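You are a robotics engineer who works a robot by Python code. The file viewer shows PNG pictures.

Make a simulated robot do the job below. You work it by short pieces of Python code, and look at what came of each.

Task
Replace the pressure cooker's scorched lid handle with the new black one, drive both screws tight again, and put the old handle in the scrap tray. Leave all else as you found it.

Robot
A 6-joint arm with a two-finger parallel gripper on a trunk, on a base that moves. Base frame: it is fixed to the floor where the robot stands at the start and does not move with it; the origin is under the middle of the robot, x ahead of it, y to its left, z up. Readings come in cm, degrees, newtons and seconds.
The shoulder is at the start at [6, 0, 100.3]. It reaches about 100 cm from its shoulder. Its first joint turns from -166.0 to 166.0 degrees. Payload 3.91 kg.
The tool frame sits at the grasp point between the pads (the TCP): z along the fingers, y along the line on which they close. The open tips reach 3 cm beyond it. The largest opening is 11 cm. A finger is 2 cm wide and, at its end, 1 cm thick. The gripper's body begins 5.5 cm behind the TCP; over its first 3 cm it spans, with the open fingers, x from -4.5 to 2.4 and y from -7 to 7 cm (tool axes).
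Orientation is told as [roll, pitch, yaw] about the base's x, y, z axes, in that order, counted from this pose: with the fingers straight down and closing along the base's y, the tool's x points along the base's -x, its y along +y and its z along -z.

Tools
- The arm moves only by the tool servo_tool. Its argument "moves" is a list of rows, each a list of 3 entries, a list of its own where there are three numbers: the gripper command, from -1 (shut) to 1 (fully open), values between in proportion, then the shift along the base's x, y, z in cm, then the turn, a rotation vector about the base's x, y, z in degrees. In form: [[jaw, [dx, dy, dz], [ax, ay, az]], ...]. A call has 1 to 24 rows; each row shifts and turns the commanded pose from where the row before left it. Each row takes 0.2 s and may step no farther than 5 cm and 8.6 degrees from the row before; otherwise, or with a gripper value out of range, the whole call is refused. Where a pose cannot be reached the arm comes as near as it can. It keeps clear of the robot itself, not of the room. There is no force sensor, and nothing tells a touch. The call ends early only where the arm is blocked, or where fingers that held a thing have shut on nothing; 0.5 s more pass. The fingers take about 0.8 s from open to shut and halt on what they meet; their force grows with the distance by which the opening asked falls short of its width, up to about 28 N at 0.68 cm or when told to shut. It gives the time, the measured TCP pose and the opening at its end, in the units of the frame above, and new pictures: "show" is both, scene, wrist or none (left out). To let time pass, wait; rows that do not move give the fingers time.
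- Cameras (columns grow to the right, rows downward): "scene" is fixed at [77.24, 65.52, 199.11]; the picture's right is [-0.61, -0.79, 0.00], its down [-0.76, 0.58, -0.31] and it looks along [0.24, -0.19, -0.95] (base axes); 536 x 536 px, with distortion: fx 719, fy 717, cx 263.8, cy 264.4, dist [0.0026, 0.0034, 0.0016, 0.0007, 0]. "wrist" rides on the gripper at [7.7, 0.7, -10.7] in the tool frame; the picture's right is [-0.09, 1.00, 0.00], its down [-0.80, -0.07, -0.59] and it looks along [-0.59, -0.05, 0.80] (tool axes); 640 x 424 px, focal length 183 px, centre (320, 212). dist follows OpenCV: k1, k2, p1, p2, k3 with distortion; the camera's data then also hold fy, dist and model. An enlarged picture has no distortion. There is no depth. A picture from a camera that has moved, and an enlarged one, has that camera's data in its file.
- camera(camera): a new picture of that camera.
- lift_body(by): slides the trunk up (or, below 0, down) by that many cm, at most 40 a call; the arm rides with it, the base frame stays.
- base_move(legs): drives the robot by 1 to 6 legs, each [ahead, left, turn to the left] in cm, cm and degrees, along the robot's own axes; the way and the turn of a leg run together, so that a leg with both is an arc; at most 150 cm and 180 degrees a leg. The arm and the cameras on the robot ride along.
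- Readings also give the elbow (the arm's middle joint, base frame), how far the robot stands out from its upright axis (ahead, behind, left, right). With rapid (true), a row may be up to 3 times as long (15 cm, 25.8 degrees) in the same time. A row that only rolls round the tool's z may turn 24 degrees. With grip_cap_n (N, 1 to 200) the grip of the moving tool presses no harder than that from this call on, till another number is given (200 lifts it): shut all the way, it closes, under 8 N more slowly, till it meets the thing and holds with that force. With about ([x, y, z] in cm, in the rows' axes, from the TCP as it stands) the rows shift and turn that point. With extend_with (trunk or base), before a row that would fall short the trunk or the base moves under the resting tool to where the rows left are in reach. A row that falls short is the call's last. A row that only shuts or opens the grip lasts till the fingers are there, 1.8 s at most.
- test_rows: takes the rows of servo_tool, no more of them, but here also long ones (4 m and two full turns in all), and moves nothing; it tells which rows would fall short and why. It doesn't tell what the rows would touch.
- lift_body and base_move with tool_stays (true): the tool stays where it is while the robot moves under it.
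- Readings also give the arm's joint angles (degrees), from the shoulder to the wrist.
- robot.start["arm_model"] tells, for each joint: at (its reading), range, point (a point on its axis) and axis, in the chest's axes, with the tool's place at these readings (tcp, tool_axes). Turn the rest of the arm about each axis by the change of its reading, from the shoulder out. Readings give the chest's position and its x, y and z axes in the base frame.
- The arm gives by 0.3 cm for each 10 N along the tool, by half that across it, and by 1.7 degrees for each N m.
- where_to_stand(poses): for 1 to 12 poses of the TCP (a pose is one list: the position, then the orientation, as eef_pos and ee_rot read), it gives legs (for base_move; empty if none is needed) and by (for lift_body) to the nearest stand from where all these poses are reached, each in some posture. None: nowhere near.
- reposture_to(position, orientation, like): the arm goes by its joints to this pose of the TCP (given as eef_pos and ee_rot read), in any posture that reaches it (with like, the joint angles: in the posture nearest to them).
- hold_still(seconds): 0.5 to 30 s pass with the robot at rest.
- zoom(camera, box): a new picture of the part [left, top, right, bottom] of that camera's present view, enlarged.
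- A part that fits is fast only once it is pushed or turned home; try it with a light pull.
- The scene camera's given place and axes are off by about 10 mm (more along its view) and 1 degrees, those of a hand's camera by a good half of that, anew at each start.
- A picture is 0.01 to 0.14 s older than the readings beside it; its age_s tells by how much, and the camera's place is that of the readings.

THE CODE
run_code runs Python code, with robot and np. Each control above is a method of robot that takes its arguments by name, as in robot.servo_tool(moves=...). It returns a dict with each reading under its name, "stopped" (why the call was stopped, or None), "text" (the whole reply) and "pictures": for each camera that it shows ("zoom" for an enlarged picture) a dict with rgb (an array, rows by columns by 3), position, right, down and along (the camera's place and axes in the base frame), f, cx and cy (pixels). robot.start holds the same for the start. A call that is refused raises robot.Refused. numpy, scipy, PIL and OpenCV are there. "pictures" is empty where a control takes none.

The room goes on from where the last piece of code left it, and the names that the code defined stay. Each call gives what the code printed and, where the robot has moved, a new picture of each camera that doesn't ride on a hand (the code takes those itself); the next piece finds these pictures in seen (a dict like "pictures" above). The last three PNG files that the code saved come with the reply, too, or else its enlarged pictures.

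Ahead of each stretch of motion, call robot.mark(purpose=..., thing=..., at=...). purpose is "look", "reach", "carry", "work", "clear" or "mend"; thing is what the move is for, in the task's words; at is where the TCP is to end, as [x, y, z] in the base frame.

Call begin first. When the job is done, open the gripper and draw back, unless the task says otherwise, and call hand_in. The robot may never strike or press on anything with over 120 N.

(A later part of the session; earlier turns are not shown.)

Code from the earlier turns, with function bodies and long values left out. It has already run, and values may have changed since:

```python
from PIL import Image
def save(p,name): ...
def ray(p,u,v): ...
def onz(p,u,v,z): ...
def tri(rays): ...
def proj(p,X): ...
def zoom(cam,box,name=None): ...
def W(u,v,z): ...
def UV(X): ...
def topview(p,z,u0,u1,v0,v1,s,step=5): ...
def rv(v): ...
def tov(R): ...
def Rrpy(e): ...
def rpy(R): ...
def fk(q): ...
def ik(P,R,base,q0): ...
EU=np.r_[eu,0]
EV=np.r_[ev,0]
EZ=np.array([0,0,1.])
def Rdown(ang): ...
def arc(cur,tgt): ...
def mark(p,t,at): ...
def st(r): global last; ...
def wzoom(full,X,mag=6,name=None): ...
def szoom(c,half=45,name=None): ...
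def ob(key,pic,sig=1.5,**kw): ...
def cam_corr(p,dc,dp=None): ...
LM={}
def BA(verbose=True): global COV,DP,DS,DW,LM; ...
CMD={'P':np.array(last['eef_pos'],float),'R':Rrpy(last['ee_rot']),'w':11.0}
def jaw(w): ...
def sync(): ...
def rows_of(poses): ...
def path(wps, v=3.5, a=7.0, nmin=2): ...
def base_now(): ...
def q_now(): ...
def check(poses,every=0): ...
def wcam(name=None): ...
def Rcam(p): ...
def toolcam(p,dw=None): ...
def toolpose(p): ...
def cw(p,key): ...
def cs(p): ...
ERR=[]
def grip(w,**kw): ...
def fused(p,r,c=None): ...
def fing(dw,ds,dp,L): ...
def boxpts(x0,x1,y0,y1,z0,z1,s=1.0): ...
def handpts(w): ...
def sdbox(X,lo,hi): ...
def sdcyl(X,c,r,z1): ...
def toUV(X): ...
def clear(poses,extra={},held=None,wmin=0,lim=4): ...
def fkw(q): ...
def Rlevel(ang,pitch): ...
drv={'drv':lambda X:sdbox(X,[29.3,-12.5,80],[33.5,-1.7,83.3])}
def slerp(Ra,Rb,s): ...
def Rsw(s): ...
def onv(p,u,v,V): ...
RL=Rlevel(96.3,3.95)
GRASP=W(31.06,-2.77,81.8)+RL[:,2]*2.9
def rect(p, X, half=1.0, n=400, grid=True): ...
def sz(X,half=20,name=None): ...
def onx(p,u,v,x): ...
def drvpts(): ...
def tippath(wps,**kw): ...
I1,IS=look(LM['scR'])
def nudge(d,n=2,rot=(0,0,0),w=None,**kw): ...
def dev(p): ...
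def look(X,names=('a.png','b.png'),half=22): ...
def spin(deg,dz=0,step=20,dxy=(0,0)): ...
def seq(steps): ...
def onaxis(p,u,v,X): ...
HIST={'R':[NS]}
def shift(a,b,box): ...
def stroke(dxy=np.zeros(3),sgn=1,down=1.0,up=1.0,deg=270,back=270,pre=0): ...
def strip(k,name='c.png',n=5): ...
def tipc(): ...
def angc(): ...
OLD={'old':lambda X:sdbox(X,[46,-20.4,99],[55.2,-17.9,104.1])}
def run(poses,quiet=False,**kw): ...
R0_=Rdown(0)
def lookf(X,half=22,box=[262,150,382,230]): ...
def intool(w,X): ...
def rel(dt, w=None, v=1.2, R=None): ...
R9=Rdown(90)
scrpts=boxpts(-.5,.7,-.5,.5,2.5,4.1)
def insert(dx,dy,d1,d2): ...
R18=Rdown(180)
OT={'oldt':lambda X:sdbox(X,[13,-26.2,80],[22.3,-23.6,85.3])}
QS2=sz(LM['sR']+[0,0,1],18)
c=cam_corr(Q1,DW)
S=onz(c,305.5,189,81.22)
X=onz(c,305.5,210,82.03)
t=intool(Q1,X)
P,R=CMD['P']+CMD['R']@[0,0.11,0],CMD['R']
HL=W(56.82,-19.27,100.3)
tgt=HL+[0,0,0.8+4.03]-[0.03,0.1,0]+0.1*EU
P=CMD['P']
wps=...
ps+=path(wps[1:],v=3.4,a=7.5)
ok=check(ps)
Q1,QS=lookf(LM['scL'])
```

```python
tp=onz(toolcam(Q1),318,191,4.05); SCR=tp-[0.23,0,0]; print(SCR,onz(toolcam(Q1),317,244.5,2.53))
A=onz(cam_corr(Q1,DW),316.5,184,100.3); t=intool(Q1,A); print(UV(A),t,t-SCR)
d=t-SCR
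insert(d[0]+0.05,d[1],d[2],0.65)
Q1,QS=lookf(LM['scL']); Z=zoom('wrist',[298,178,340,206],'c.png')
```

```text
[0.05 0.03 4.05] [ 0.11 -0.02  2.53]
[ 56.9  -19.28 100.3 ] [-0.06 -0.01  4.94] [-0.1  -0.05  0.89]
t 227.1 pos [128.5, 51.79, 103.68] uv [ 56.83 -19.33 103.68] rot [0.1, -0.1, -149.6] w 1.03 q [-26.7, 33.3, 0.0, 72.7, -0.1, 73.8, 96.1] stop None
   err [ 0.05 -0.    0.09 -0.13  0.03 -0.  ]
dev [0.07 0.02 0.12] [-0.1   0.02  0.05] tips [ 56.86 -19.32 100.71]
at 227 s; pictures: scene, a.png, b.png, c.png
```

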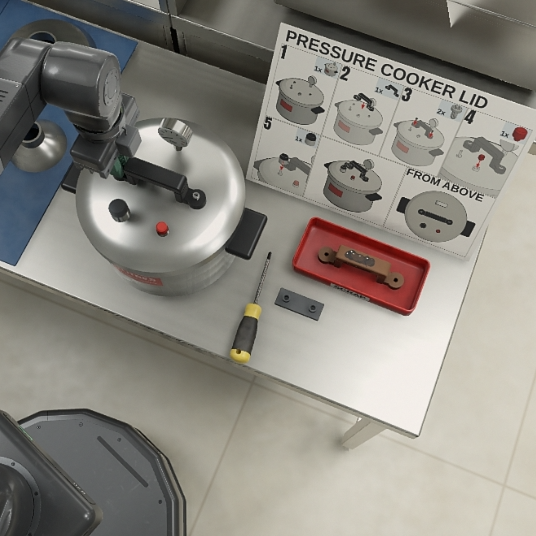

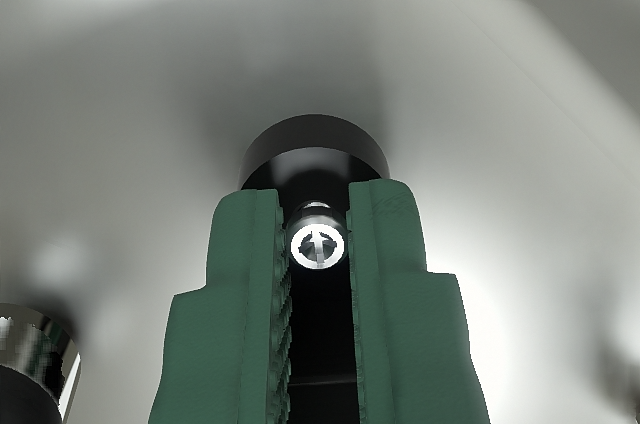

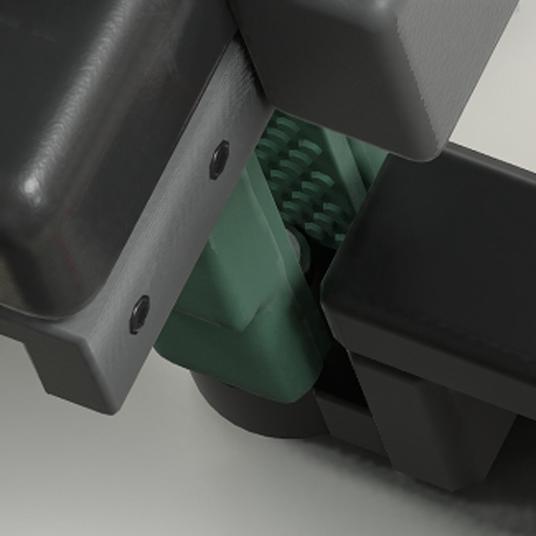

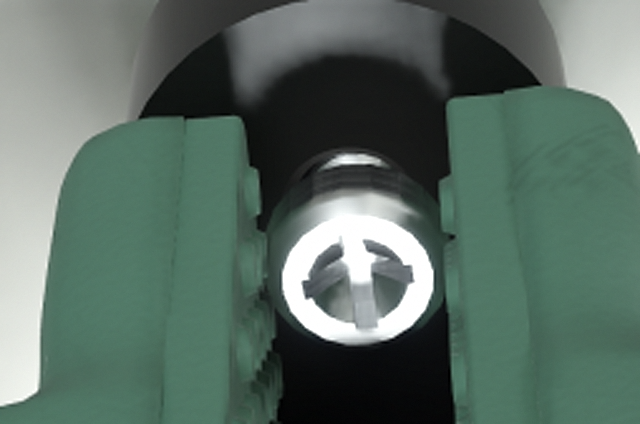

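```python
mark('clear','left screw',CMD['P']+[0,0,4])
grip(2.6)
mark('reach','screwdriver',GRASP)
PRE2=GRASP-RL[:,2]*6.5+[0,0,0.8]
wps=[(CMD['P']+[0,0,2.5]+0.2*EU,R0_,2.6),(W(56,-17,109.8),R0_,3),(W(46,-8,109.5),slerp(RL,R0_,0.85),4.5),(W(33,0,99),slerp(RL,R0_,0.4),5.6),(W(30.5,3,87),slerp(RL,R0_,0.03),5.6),(PRE2,RL,5.6)]
ps=path(wps,v=3.6,a=7.5); ok=check(ps); print(max(np.linalg.norm(r[1]) for r in rows_of(ps))); clear(ps,{**OLD,**drv})
if ok: run(ps)
U1=fused(zoom('wrist',[250,110,430,230],'a.png'),last); U2=szoom((254,305),62,'b.png')
zL=sz(LM['scL'],14); zR=sz(LM['scR'],14); Image.fromarray(np.hstack([zL['rgb'],zR['rgb']])).save('c.png')
P,R=toolpose(U1); print(P-CMD['P'],tov(R@CMD['R'].T))
```

```text
t 227.8 pos [128.48, 51.8, 103.59] uv [ 56.82 -19.31 103.59] rot [0.0, -0.1, -149.5] w 2.61 q [-26.7, 33.3, 0.0, 72.8, -0.1, 73.8, 96.2] stop None
   err [ 0.03  0.01 -0.   -0.05  0.08  0.1 ]
n 21 min [-26.73  14.07  69.66   0.04  62.43   8.32] max [ 51.51  67.32 106.91 103.77  83.94  96.22] end [ 48.69  67.32 104.17 103.77  83.94   8.32] err 0.0 maxstep 8.1
4.107810633182604
{('fing', 'pot'): (3.4, 0), ('fing', 'gauge'): (3.8, 0), ('fing', 'black'): (2.5, 0), ('fing', 'old'): (0.4, 0), ('fing', 'drv'): (0.3, 20), ('fing', 'table'): (1.6, 20)}
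t 233.0 pos [95.84, 55.79, 83.03] uv [30.69  0.65 83.03] rot [-0.5, 86.1, 126.5] w 5.51 q [48.5, 66.9, 0.0, 104.5, 103.8, 84.0, 8.3] stop None
   err [ 0.09 -0.12  0.18 -0.02 -0.06  0.3 ]
[ 0.08 -0.04  0.2 ] [-0.04 -0.09  0.23]
at 233 s; pictures: scene, a.png, b.png, c.png
```

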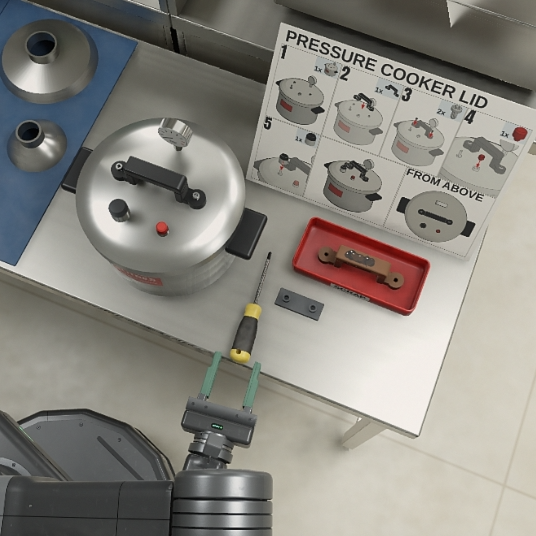

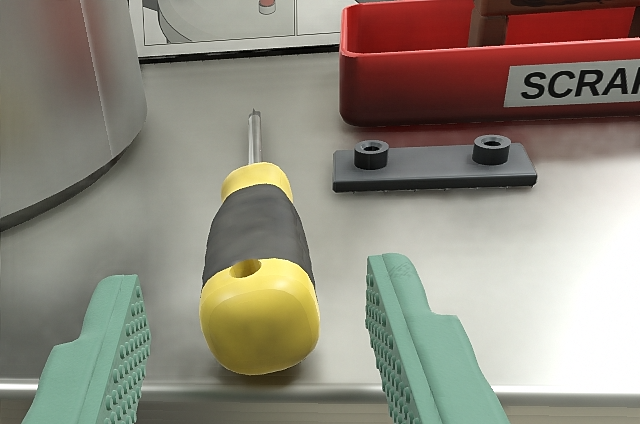

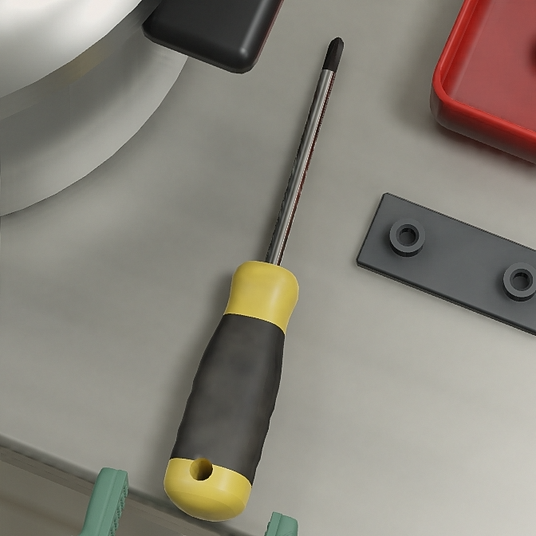

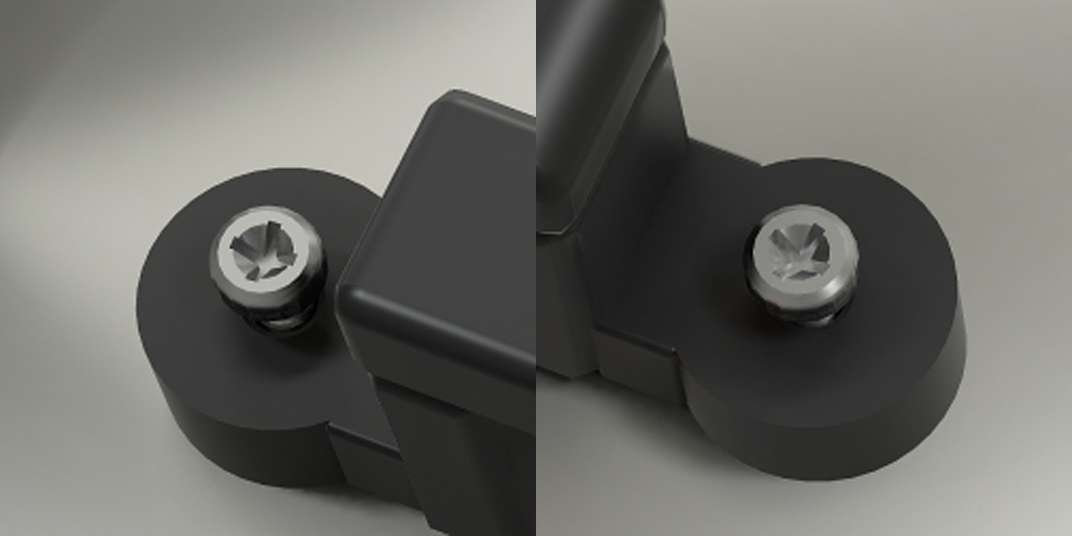

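```python
CMD['P']=CMD['P']+np.array([0.04,0.0,0.1])
GRASP2=GRASP-RL[:,2]*0.15-0.04*EU+[0,0,0.02]
run(path([(GRASP2-RL[:,2]*2.5+[0,0,0.05],RL,5.3),(GRASP2,RL,5.0)],v=2.2))
H0=zoom('wrist',[280,118,360,171],'b.png')
grip(0,grip_cap_n=200); cH2=dict(CMD); rH2=last
H1=zoom('wrist',[235,130,415,250],'c.png'); H2=zoom('wrist',[280,118,360,171],'a.png')
```

```text
t 234.7 pos [99.28, 50.74, 81.59] uv [31.1  -5.45 81.59] rot [-3.4, 86.1, 123.2] w 4.92 q [39.9, 68.8, 0.0, 100.6, 112.5, 82.0, 9.9] stop None
   err [-0.22 -0.07 -0.04  0.09 -0.22 -0.11]
t 235.5 pos [99.29, 50.74, 81.61] uv [31.11 -5.45 81.61] rot [-1.7, 86.0, 124.9] w 3.28 q [39.9, 68.8, 0.0, 100.7, 112.5, 81.9, 9.8] stop None
   err [-0.21 -0.07 -0.02  0.11 -0.06 -0.11]
at 236 s; pictures: scene, b.png, c.png, a.png
```

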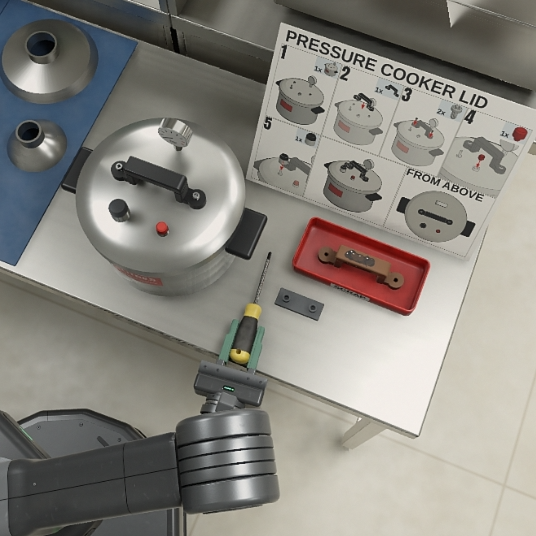

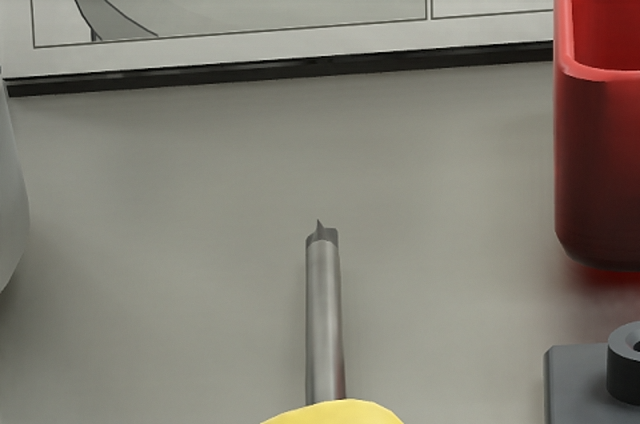

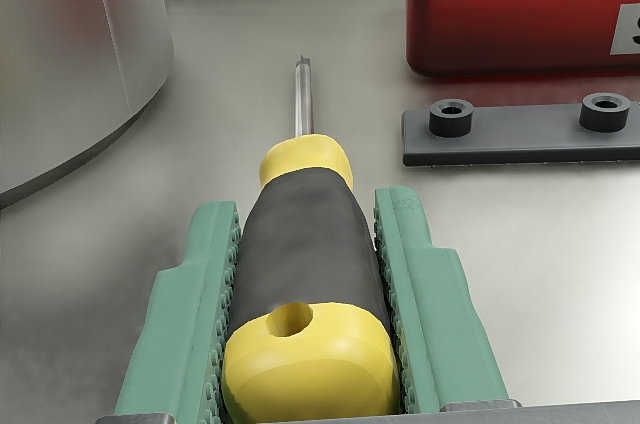

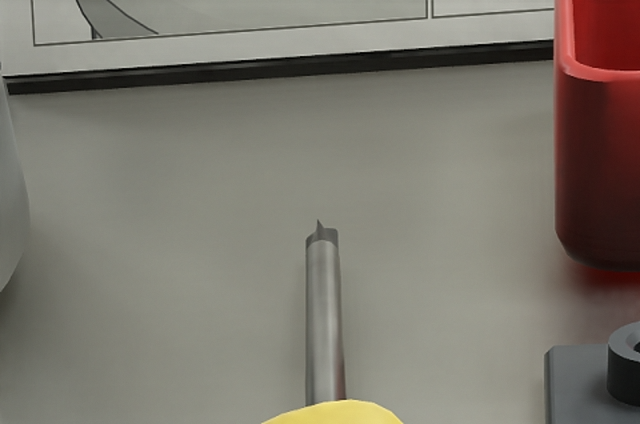

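```python
TIP=onz(toolcam(H2),322,228.5,16.62); print(TIP)
XR=onz(cs(zR),797-536,253,101.08); XL=onz(cs(zL),261,251,101.15); print(UV(XR),UV(XL))
Image.fromarray(np.hstack([rect(cs(zL),XL,.7),rect(cs(zR),XR,.7)])).save('c.png')
Rm=Rdown(50); Re=Rdown(250)
tg=XR+[0,0,1.0]-[0,0.1,0]
mark('carry','screwdriver',tg-Re@TIP)
ps1=tippath([(W(31.5,-19.5,85.5),slerp(RL,Rm,0.04),0),(W(30.3,-16,95),slerp(RL,Rm,0.42),0),(W(33,-16.5,102.5),slerp(RL,Rm,0.95),0),(W(39.5,-18.3,103.8),Rdown(160),0),(tg+[0,0,0.8],Re,0),(tg,Re,0)],v=2.6,a=17)
ok=check(ps1); print(max(np.linalg.norm(r[1]) for r in rows_of(ps1))); clear(ps1,OLD,held=drvpts(),wmin=3.3)
```

```text
[ 0.12 -0.04 16.62]
[ 44.34 -19.22 101.08] [ 56.91 -19.27 101.15]
n 25 min [ -13.37   31.27   44.49    0.03   77.34 -167.14] max [ 44.26  67.27 100.41 110.72 102.65  35.89] end [ -13.37   31.27   51.54    0.03   97.22 -167.14] err 0.0 maxstep 16.1
5.181364220036043
{('fing', 'table'): (1.1, 0), ('body', 'table'): (1.6, 0), ('held', 'table'): (0.4, 0), ('held', 'tray'): (3.2, 1), ('held', 'side'): (3.4, 4), ('held', 'old'): (1.3, 23), ('held', 'pot'): (3.6, 24)}
at 236 s; pictures: c.png
```

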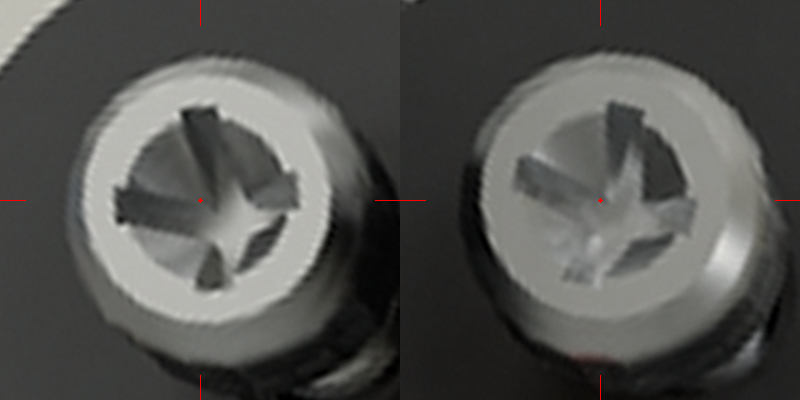

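```python
Re=Rdown(245)
ps1=tippath([(W(31.5,-19.5,85.5),slerp(RL,Rm,0.04),0),(W(30.3,-16,95),slerp(RL,Rm,0.42),0),(W(33,-16.5,102.7),slerp(RL,Rm,0.95),0),(W(39.5,-18.3,104),Rdown(160),0),(tg+[0,0,0.8],Re,0),(tg,Re,0)],v=2.75,a=17.5)
ok=check(ps1)
if ok: run(ps1,rapid=True)
N1,NS=look(LM['scR'],half=14)
```

```text
n 24 min [ -13.38   31.27   44.1     0.03   77.37 -162.12] max [ 44.16  67.18 100.41 110.63 102.94  35.85] end [ -13.38   31.27   51.54    0.03   97.22 -162.12] err 0.0 maxstep 16.3
t 241.2 pos [117.6, 45.53, 118.63] uv [ 44.26 -19.21 118.63] rot [0.1, 0.0, 95.2] w 3.28 q [-13.3, 31.1, 0.0, 51.9, -0.2, 97.1, -161.9] stop None
   err [-0.02 -0.04 -0.07 -0.01  0.1  -0.2 ]
dev [ 0.04 -0.05 -0.12] [ 0.02  0.07 -0.26] tip [117.69  45.42 101.96] [ 44.28 -19.35 101.96]
at 241 s; pictures: scene, a.png, b.png
```

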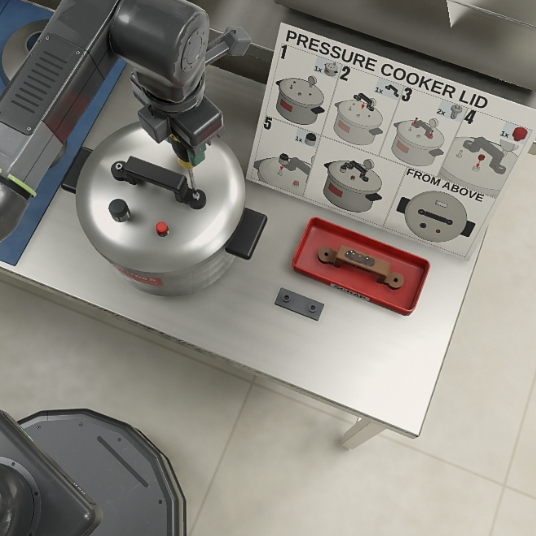

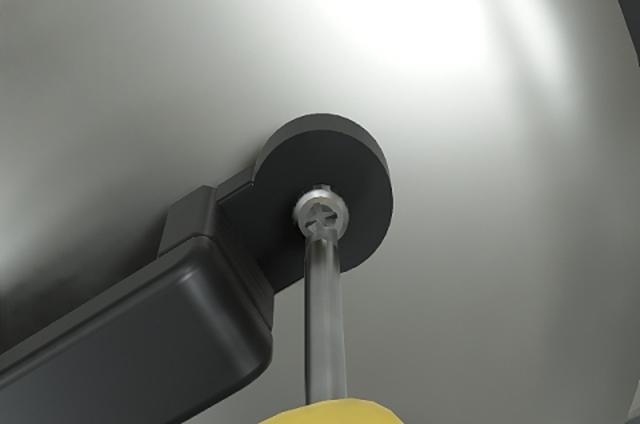

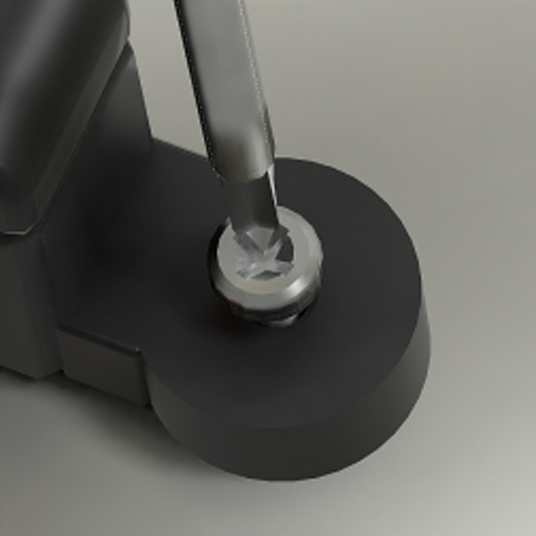

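```python
c=cam_corr(N1,DW); s=cs(NS)
a,e1=tri([ray(c,321.5,218),ray(s,261,253)]); b,e2=tri([ray(c,322.5,227.5),ray(s,259,224)]); print(UV(a),UV(b),e1,e2)
HIST['R2']=[NS]
mark('work','right screw',CMD['P']-[0,0,1.6])
run(seq([(-0.02*EU+0.02*EV-0.5*EZ,0,1),(-0.65,0,2)]))
N1,NS=look(LM['scR'],half=14); HIST['R2'].append(NS)
```

```text
[ 44.35 -19.26 100.97] [ 44.32 -19.27 101.63] [np.float64(0.014657724111413205), np.float64(0.014657724111399319)] [np.float64(0.009271926061608102), np.float64(0.009271926061627172)]
t 242.1 pos [117.6, 45.53, 117.73] uv [ 44.26 -19.21 117.73] rot [-0.1, -0.1, 95.1] w 3.28 q [-13.2, 31.1, 0.0, 53.3, 0.0, 95.6, -162.0] stop None
   err [ 0.01 -0.05  0.18  0.11 -0.09 -0.3 ]
dev [0.02 0.01 0.2 ] [ 0.09 -0.06 -0.36] tip [117.68  45.5  101.13] [ 44.32 -19.27 101.13]
at 242 s; pictures: scene, a.png, b.png
```

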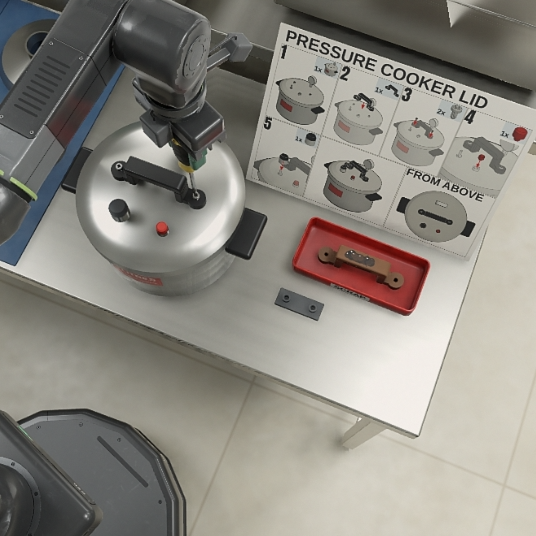

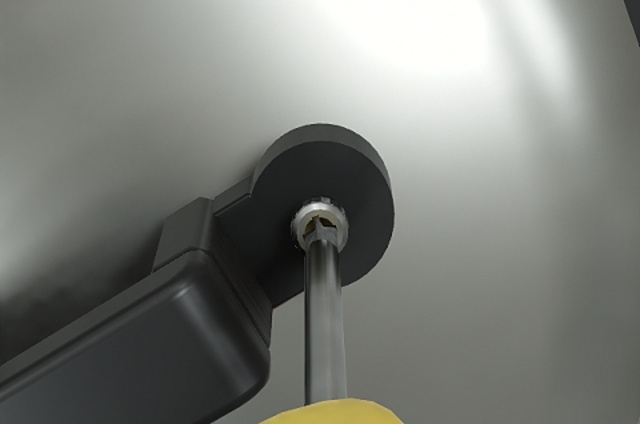

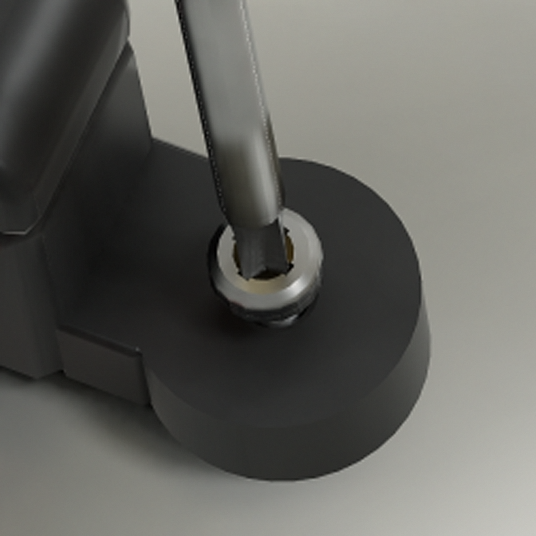

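```python
run(seq([(-0.03*EU-0.03*EZ,-40,4),(-0.1,-288,15)]))
N1,NS=look(LM['scR'],half=14); HIST['R2'].append(NS); strip('R2')
```

```text
t 246.3 pos [117.56, 45.61, 117.69] uv [ 44.27 -19.12 117.69] rot [-0.1, 0.1, 127.7] w 3.28 q [-13.1, 31.1, 0.0, 53.4, 0.2, 95.4, 165.3] stop None
   err [ 0.05  0.09  0.27 -0.02 -0.14  0.3 ]
dev [0.   0.07 0.26] [-0.03 -0.14  0.28] tip [117.66  45.52 101.06] [ 44.31 -19.25 101.06]
at 246 s; pictures: scene, a.png, b.png, c.png
```

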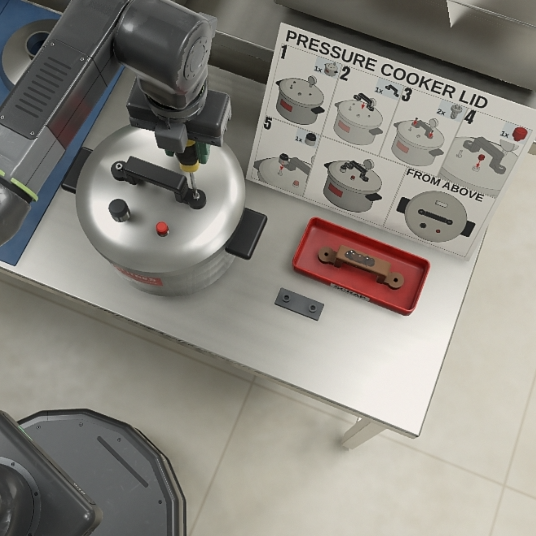

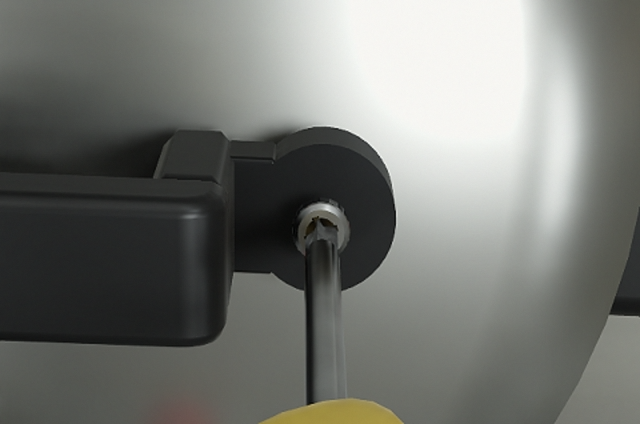

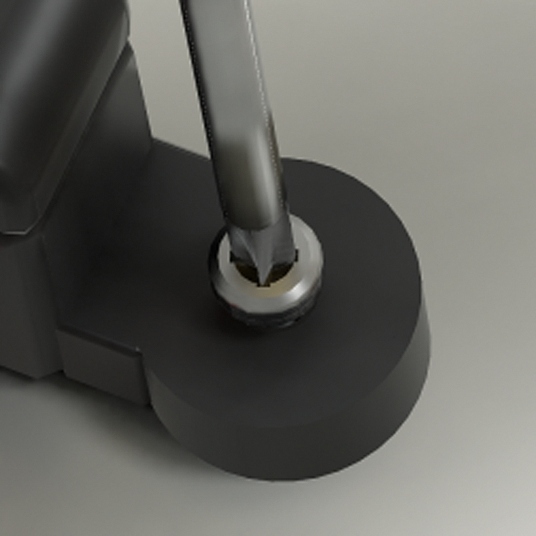

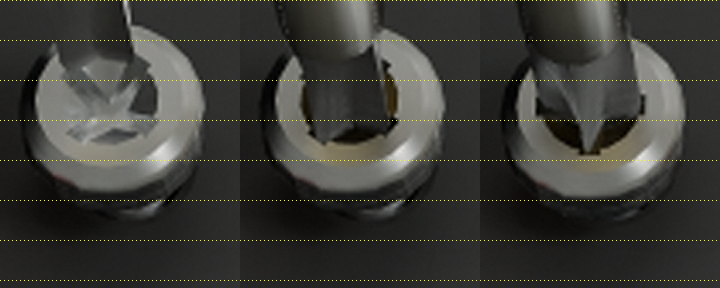

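```python
def drive(deg=270,dxy=np.zeros(3),step=21,extra=0):
    run(seq([(1.05,0,2),(dxy,270,12),(-1.05-extra,0,2)]))
    run(seq([(-0.08*deg/360,-deg,int(np.ceil(deg/step)))]))
for k in range(4):
    drive()
    N1,NS=look(LM['scR'],half=14); HIST['R2'].append(NS)
    if abs(ERR[-1][5])>1.0 or ERR[-1][2]>0.6: break
strip('R2')
```

```text
t 249.9 pos [117.68, 45.57, 117.72] uv [ 44.35 -19.22 117.72] rot [0.0, 0.1, 37.3] w 3.28 q [-13.4, 31.1, 0.0, 53.5, -0.1, 95.4, -104.0] stop None
   err [ 0.    0.01  0.3  -0.06  0.08 -0.1 ]
t 253.0 pos [117.37, 45.54, 117.64] uv [ 44.07 -19.09 117.64] rot [-0.2, 0.3, 127.3] w 3.28 q [-13.1, 31.0, 0.0, 53.7, 0.1, 95.0, 165.6] stop None
   err [-0.14  0.02  0.28 -0.12 -0.34 -0.1 ]
dev [-0.    0.06  0.26] [-0.17 -0.27 -0.04] tip [117.69  45.47 101.  ] [ 44.31 -19.3  101.  ]
t 256.5 pos [117.63, 45.44, 117.54] uv [ 44.24 -19.3  117.54] rot [-0.2, 0.2, 37.5] w 3.28 q [-13.4, 31.0, 0.0, 53.7, -0.1, 95.1, -104.2] stop None
   err [-0.05 -0.12  0.18 -0.28  0.04  0.1 ]
t 259.6 pos [117.43, 45.46, 117.36] uv [ 44.08 -19.18 117.36] rot [0.1, 0.5, 127.6] w 3.28 q [-13.2, 30.8, 0.0, 54.1, 0.0, 94.7, 165.5] stop None
   err [-0.08 -0.06  0.06 -0.46 -0.23  0.2 ]
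dev [0.05 0.02 0.11] [-0.47 -0.19  0.21] tip [117.72  45.34 100.79] [ 44.27 -19.43 100.79]
t 263.0 pos [117.65, 45.66, 117.44] uv [ 44.37 -19.12 117.44] rot [0.1, -0.2, 37.3] w 3.28 q [-13.3, 31.1, 0.0, 53.5, 0.0, 95.3, -104.0] stop None
   err [-0.03  0.1   0.14  0.2  -0.1  -0.1 ]
t 266.0 pos [117.34, 45.32, 117.38] uv [ 43.93 -19.26 117.38] rot [-0.3, 0.1, 127.5] w 3.28 q [-13.0, 31.1, 0.0, 53.6, 0.3, 95.1, 165.3] stop None
   err [-0.17 -0.2   0.14  0.1  -0.3   0.1 ]
dev [-0.02 -0.1   0.16] [ 0.11 -0.33  0.05] tip [117.69  45.39 100.78] [ 44.27 -19.38 100.78]
t 269.6 pos [117.57, 45.69, 117.46] uv [ 44.32 -19.06 117.46] rot [-0.4, 0.1, 37.4] w 3.28 q [-13.3, 30.7, 0.0, 54.3, 0.0, 94.5, -104.2] stop None
   err [-0.11  0.13  0.22 -0.38 -0.16  0.  ]
t 272.5 pos [117.52, 45.63, 117.34] uv [ 44.25 -19.08 117.34] rot [-0.1, 0.3, 127.8] w 3.28 q [-13.0, 31.1, 0.0, 53.9, 0.2, 94.8, 165.2] stop None
   err [ 0.01  0.11  0.16 -0.18 -0.26  0.4 ]
dev [0.04 0.08 0.21] [-0.17 -0.21  0.34] tip [117.72  45.49 100.77] [ 44.34 -19.3  100.77]
at 273 s; pictures: scene, a.png, b.png, c.png
```

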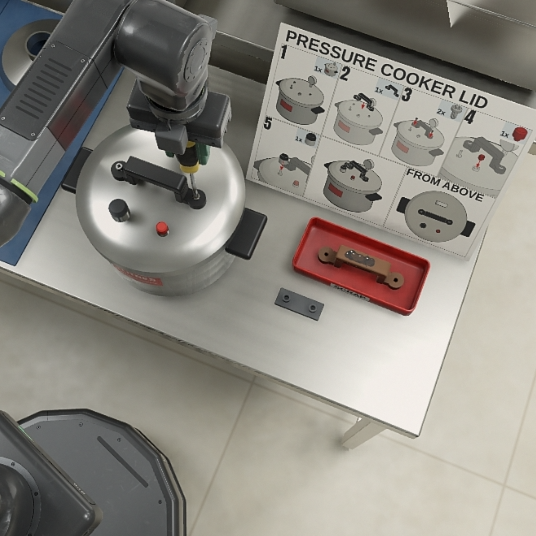

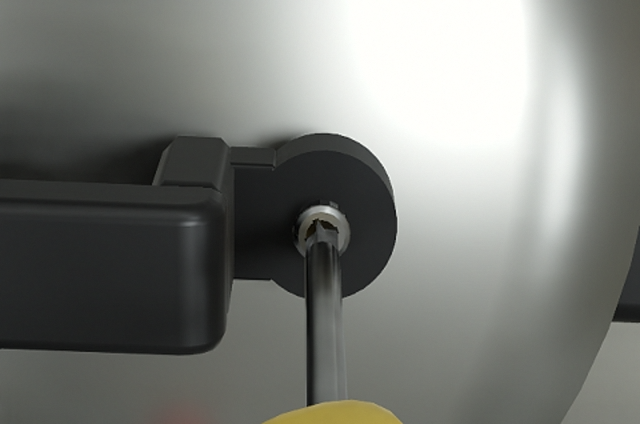

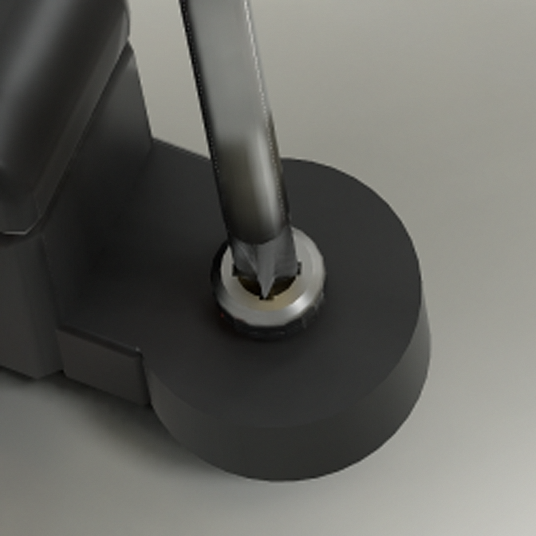

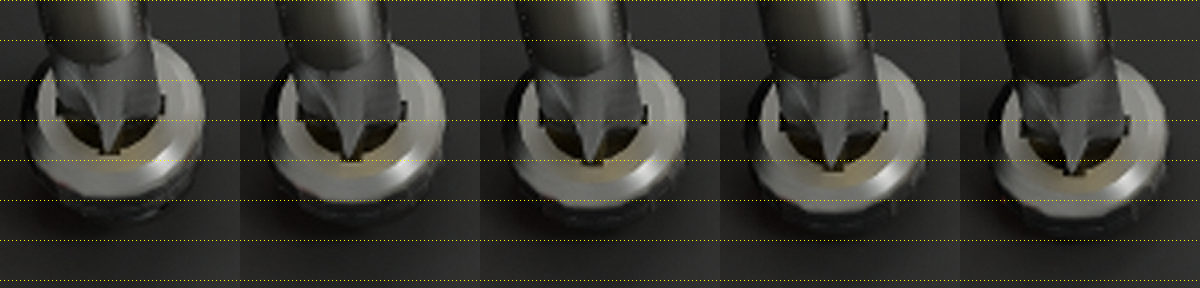

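```python
def holeang(name=None):
    p=zoom('wrist',[295,205,340,235],name); return p
Hs=[holeang()]
run(seq([(1.05,0,2),(0,270,12),(-1.3,0,2)]))
run(seq([(-0.04,-180,10)]))
N1,NS=look(LM['scR'],half=14); HIST['R2'].append(NS); Hs.append(holeang())
strip('R2'); Image.fromarray(np.hstack([h['rgb'] for h in Hs[-2:]])).save('a.png')
```

```text
t 276.0 pos [117.65, 45.62, 117.32] uv [ 44.35 -19.16 117.32] rot [-0.1, 0.2, 37.3] w 3.28 q [-13.3, 31.0, 0.0, 54.2, -0.1, 94.6, -104.1] stop None
   err [-0.03  0.06  0.39 -0.2   0.1  -0.1 ]
t 278.4 pos [117.55, 45.46, 117.3] uv [ 44.19 -19.25 117.3 ] rot [0.5, 0.1, -142.5] w 3.28 q [-13.0, 31.2, 0.0, 53.8, 0.5, 94.6, 75.4] stop None
   err [ 0.    0.11  0.41 -0.33 -0.39  0.1 ]
dev [0.08 0.13 0.37] [-0.23 -0.44  0.13] tip [117.82  45.52 100.64] [ 44.45 -19.33 100.64]
at 278 s; pictures: scene, b.png, c.png, a.png
```

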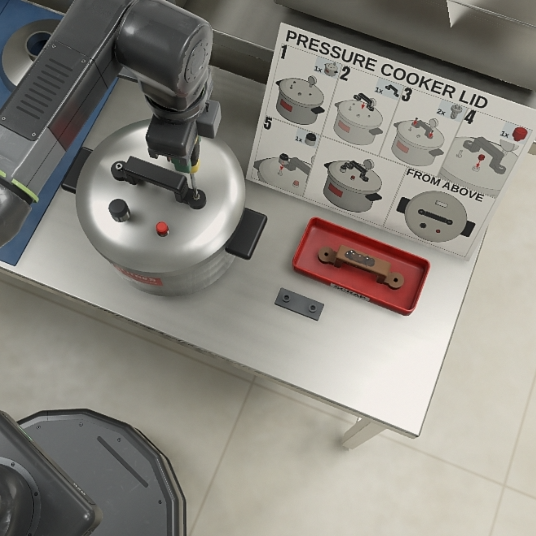

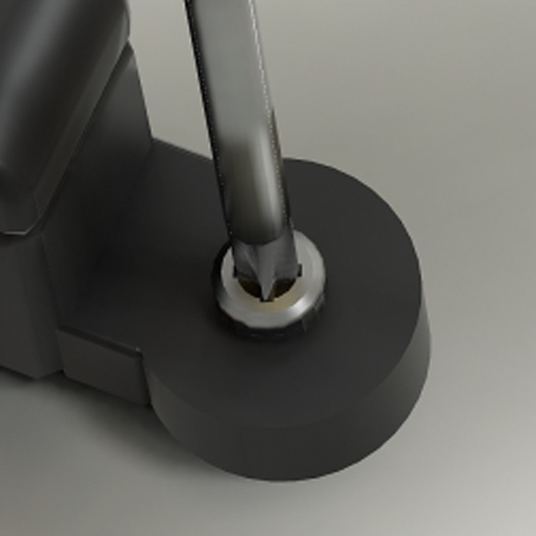

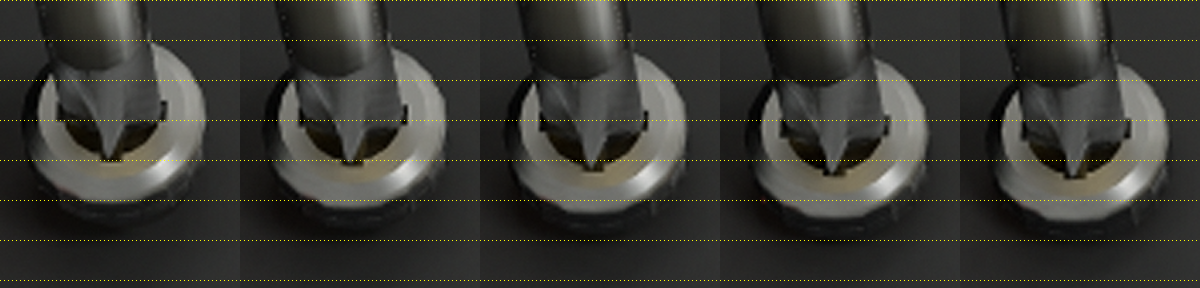

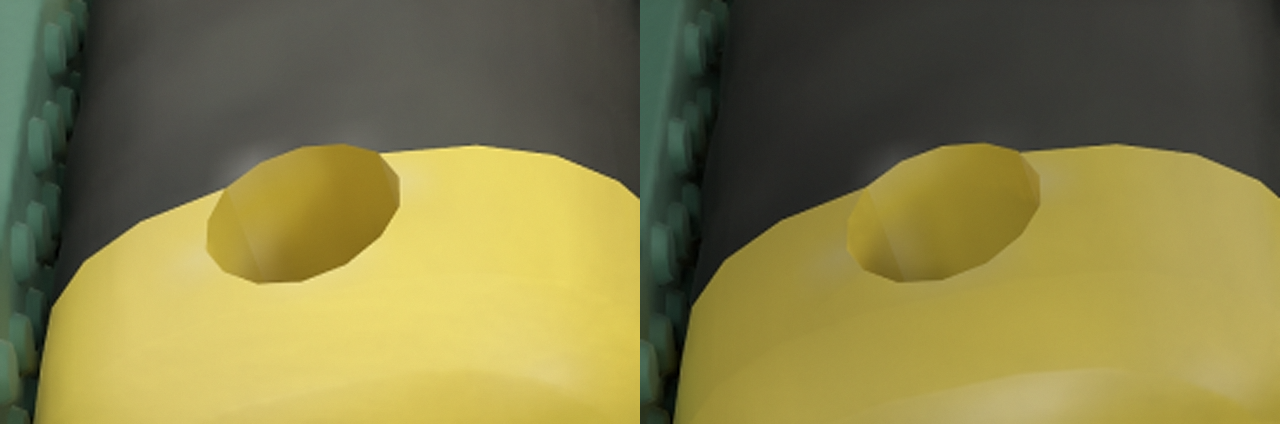

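```python
def tstep(deg,X,key,n=None):
    run(seq([(-0.08*deg/360,-deg,n or int(np.ceil(deg/12)))]))
    N1,NS=look(X,half=14); HIST[key].append(NS); Hs.append(holeang())
    strip(key); Image.fromarray(np.hstack([h['rgb'] for h in Hs[-2:]])).save('a.png')
tstep(90,LM['scR'],'R2')
```

```text
t 280.4 pos [117.55, 45.61, 117.19] uv [ 44.26 -19.12 117.19] rot [0.3, 0.5, 127.8] w 3.28 q [-13.3, 30.8, 0.0, 54.5, -0.1, 94.1, 165.3] stop None
   err [ 0.04  0.09  0.32 -0.58 -0.07  0.4 ]
dev [0.09 0.15 0.34] [-0.56 -0.13  0.37] tip [117.74  45.44 100.59] [ 44.34 -19.36 100.59]
at 280 s; pictures: scene, b.png, c.png, a.png
```

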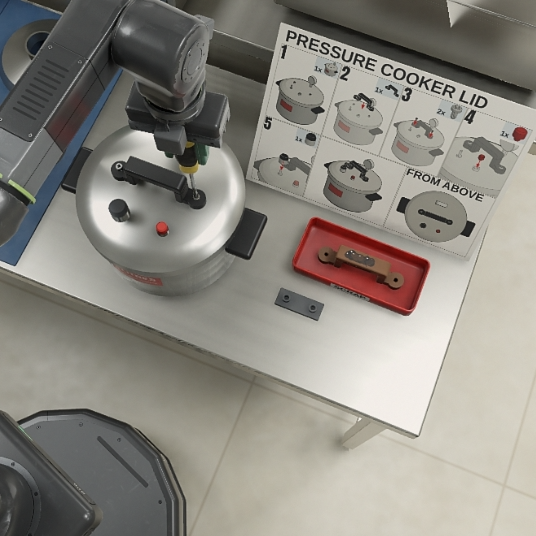

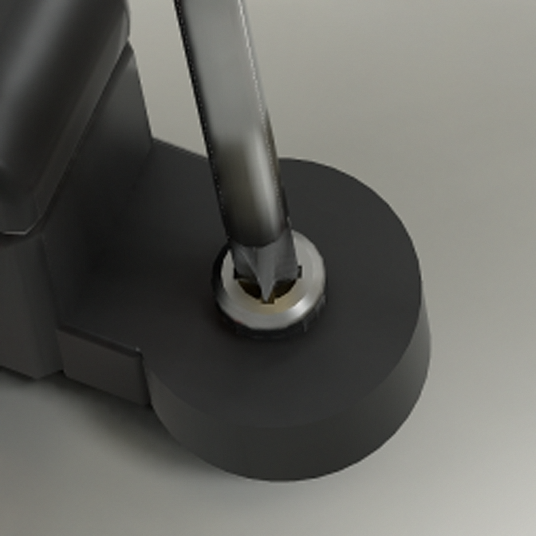

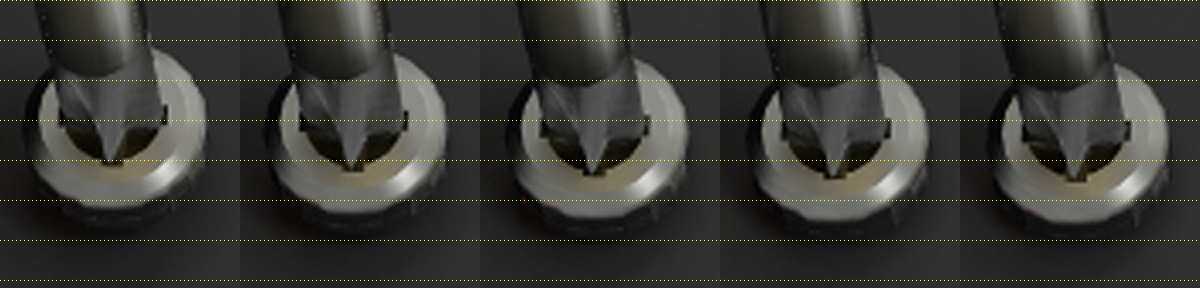

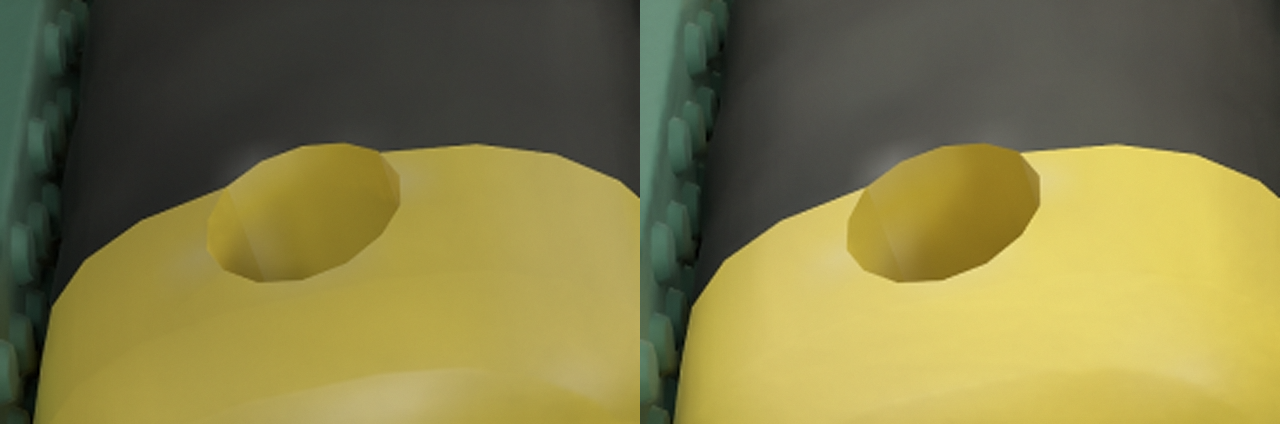

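```python
run(seq([(1.2,0,2),(0,270,12),(-1.3,0,2)]))
tstep(100,LM['scR'],'R2')
```

```text
t 283.9 pos [117.71, 45.67, 117.2] uv [ 44.43 -19.15 117.2 ] rot [-0.2, 0.5, 37.2] w 3.28 q [-13.5, 31.0, 0.0, 54.3, -0.3, 94.4, -103.9] stop None
   err [ 0.03  0.11  0.43 -0.46  0.28 -0.2 ]
t 286.1 pos [117.54, 45.37, 117.19] uv [ 44.13 -19.32 117.19] rot [0.2, 0.0, -62.6] w 3.28 q [-13.2, 31.3, 0.0, 53.8, 0.3, 94.8, -4.4] stop None
   err [-0.17 -0.    0.44  0.09 -0.18  0.  ]
dev [-0.1   0.05  0.5 ] [ 0.03 -0.24  0.01] tip [117.58  45.51 100.63] [ 44.24 -19.22 100.63]
at 286 s; pictures: scene, b.png, c.png, a.png
```

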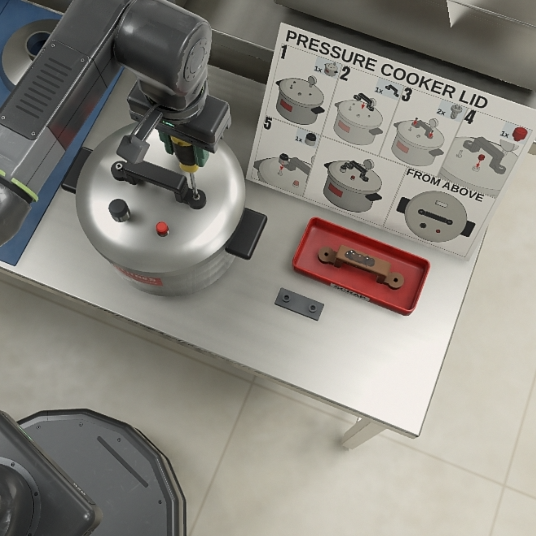

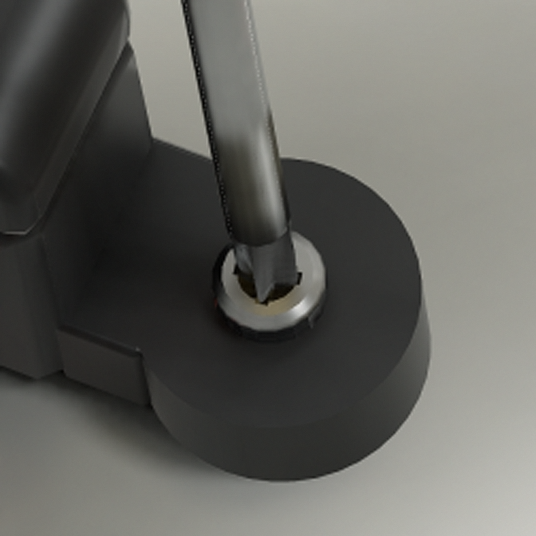

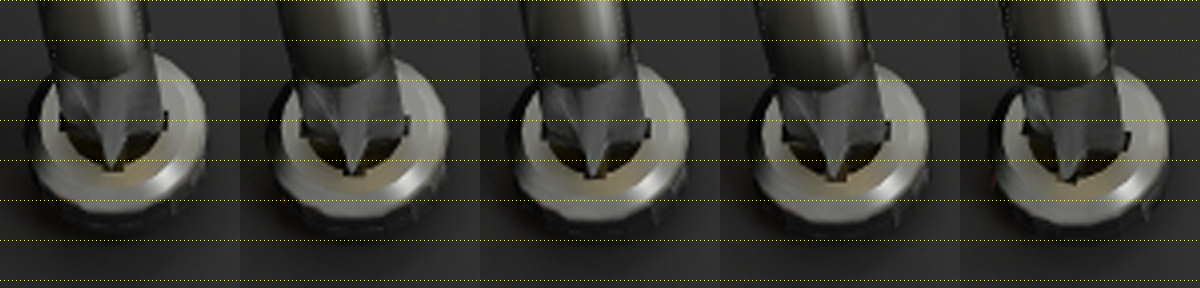

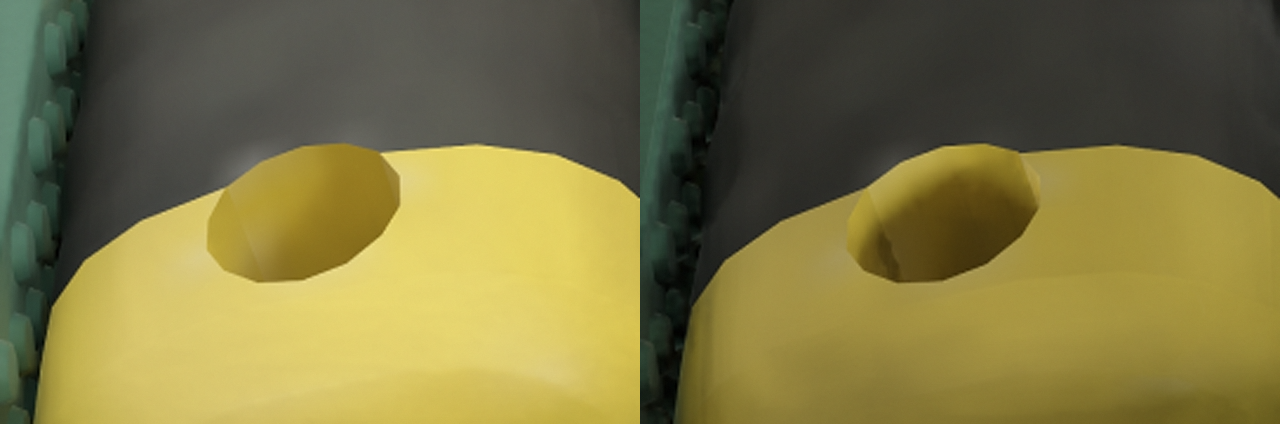

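```python
tstep(35,LM['scR'],'R2',n=4)
```

```text
t 287.3 pos [117.57, 45.43, 117.26] uv [ 44.19 -19.28 117.26] rot [0.4, 0.1, -97.3] w 3.28 q [-13.0, 31.3, 0.0, 53.7, 0.4, 94.8, 30.4] stop None
   err [-0.08  0.1   0.52  0.05 -0.41  0.3 ]
dev [-0.09  0.18  0.53] [ 0.05 -0.39  0.18] tip [117.65  45.64 100.65] [ 44.36 -19.14 100.65]
at 287 s; pictures: scene, b.png, c.png, a.png
```

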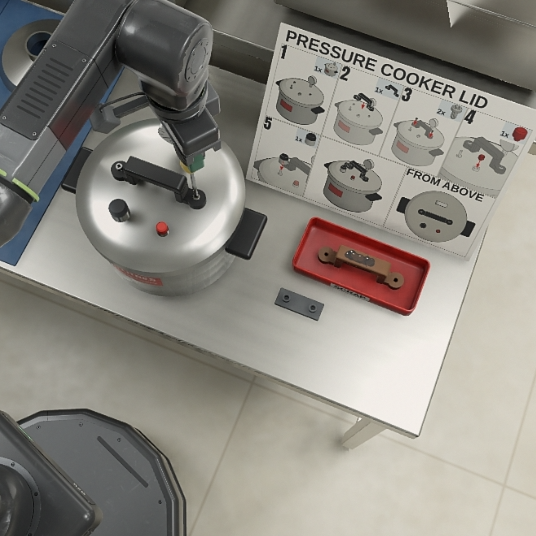

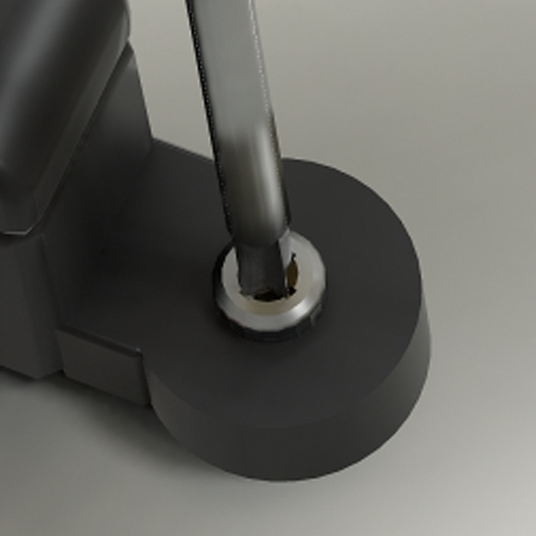

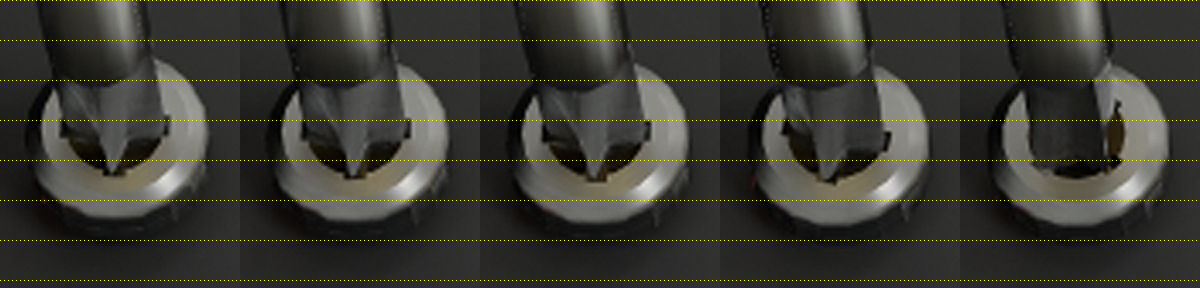

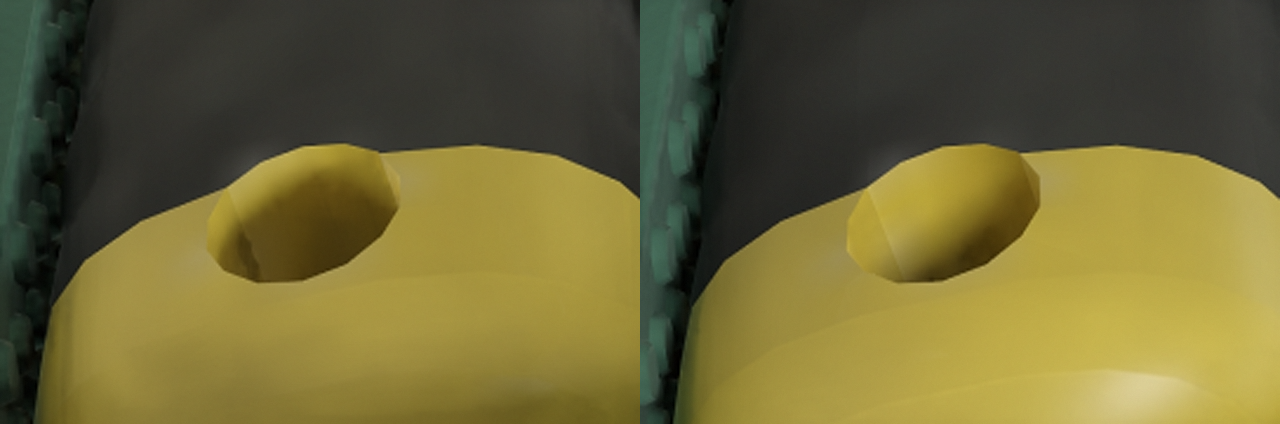

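```python
tstep(45,LM['scR'],'R2',n=5)
Image.fromarray(np.hstack([rect(cs(p),LM['scR'],.8,380) for p in (IS,HIST['R2'][-2],HIST['R2'][-1])])).save('b.png')
```

```text
t 288.6 pos [117.53, 45.42, 117.25] uv [ 44.15 -19.27 117.25] rot [0.3, 0.2, -141.5] w 3.28 q [-13.0, 31.3, 0.0, 53.7, 0.4, 94.7, 74.3] stop None
   err [-0.03  0.07  0.52 -0.11 -0.34  1.1 ]
dev [-0.03  0.15  0.45] [-0.06 -0.33  1.17] tip [117.69  45.59 100.56] [ 44.37 -19.21 100.56]
at 289 s; pictures: scene, c.png, a.png, b.png
```

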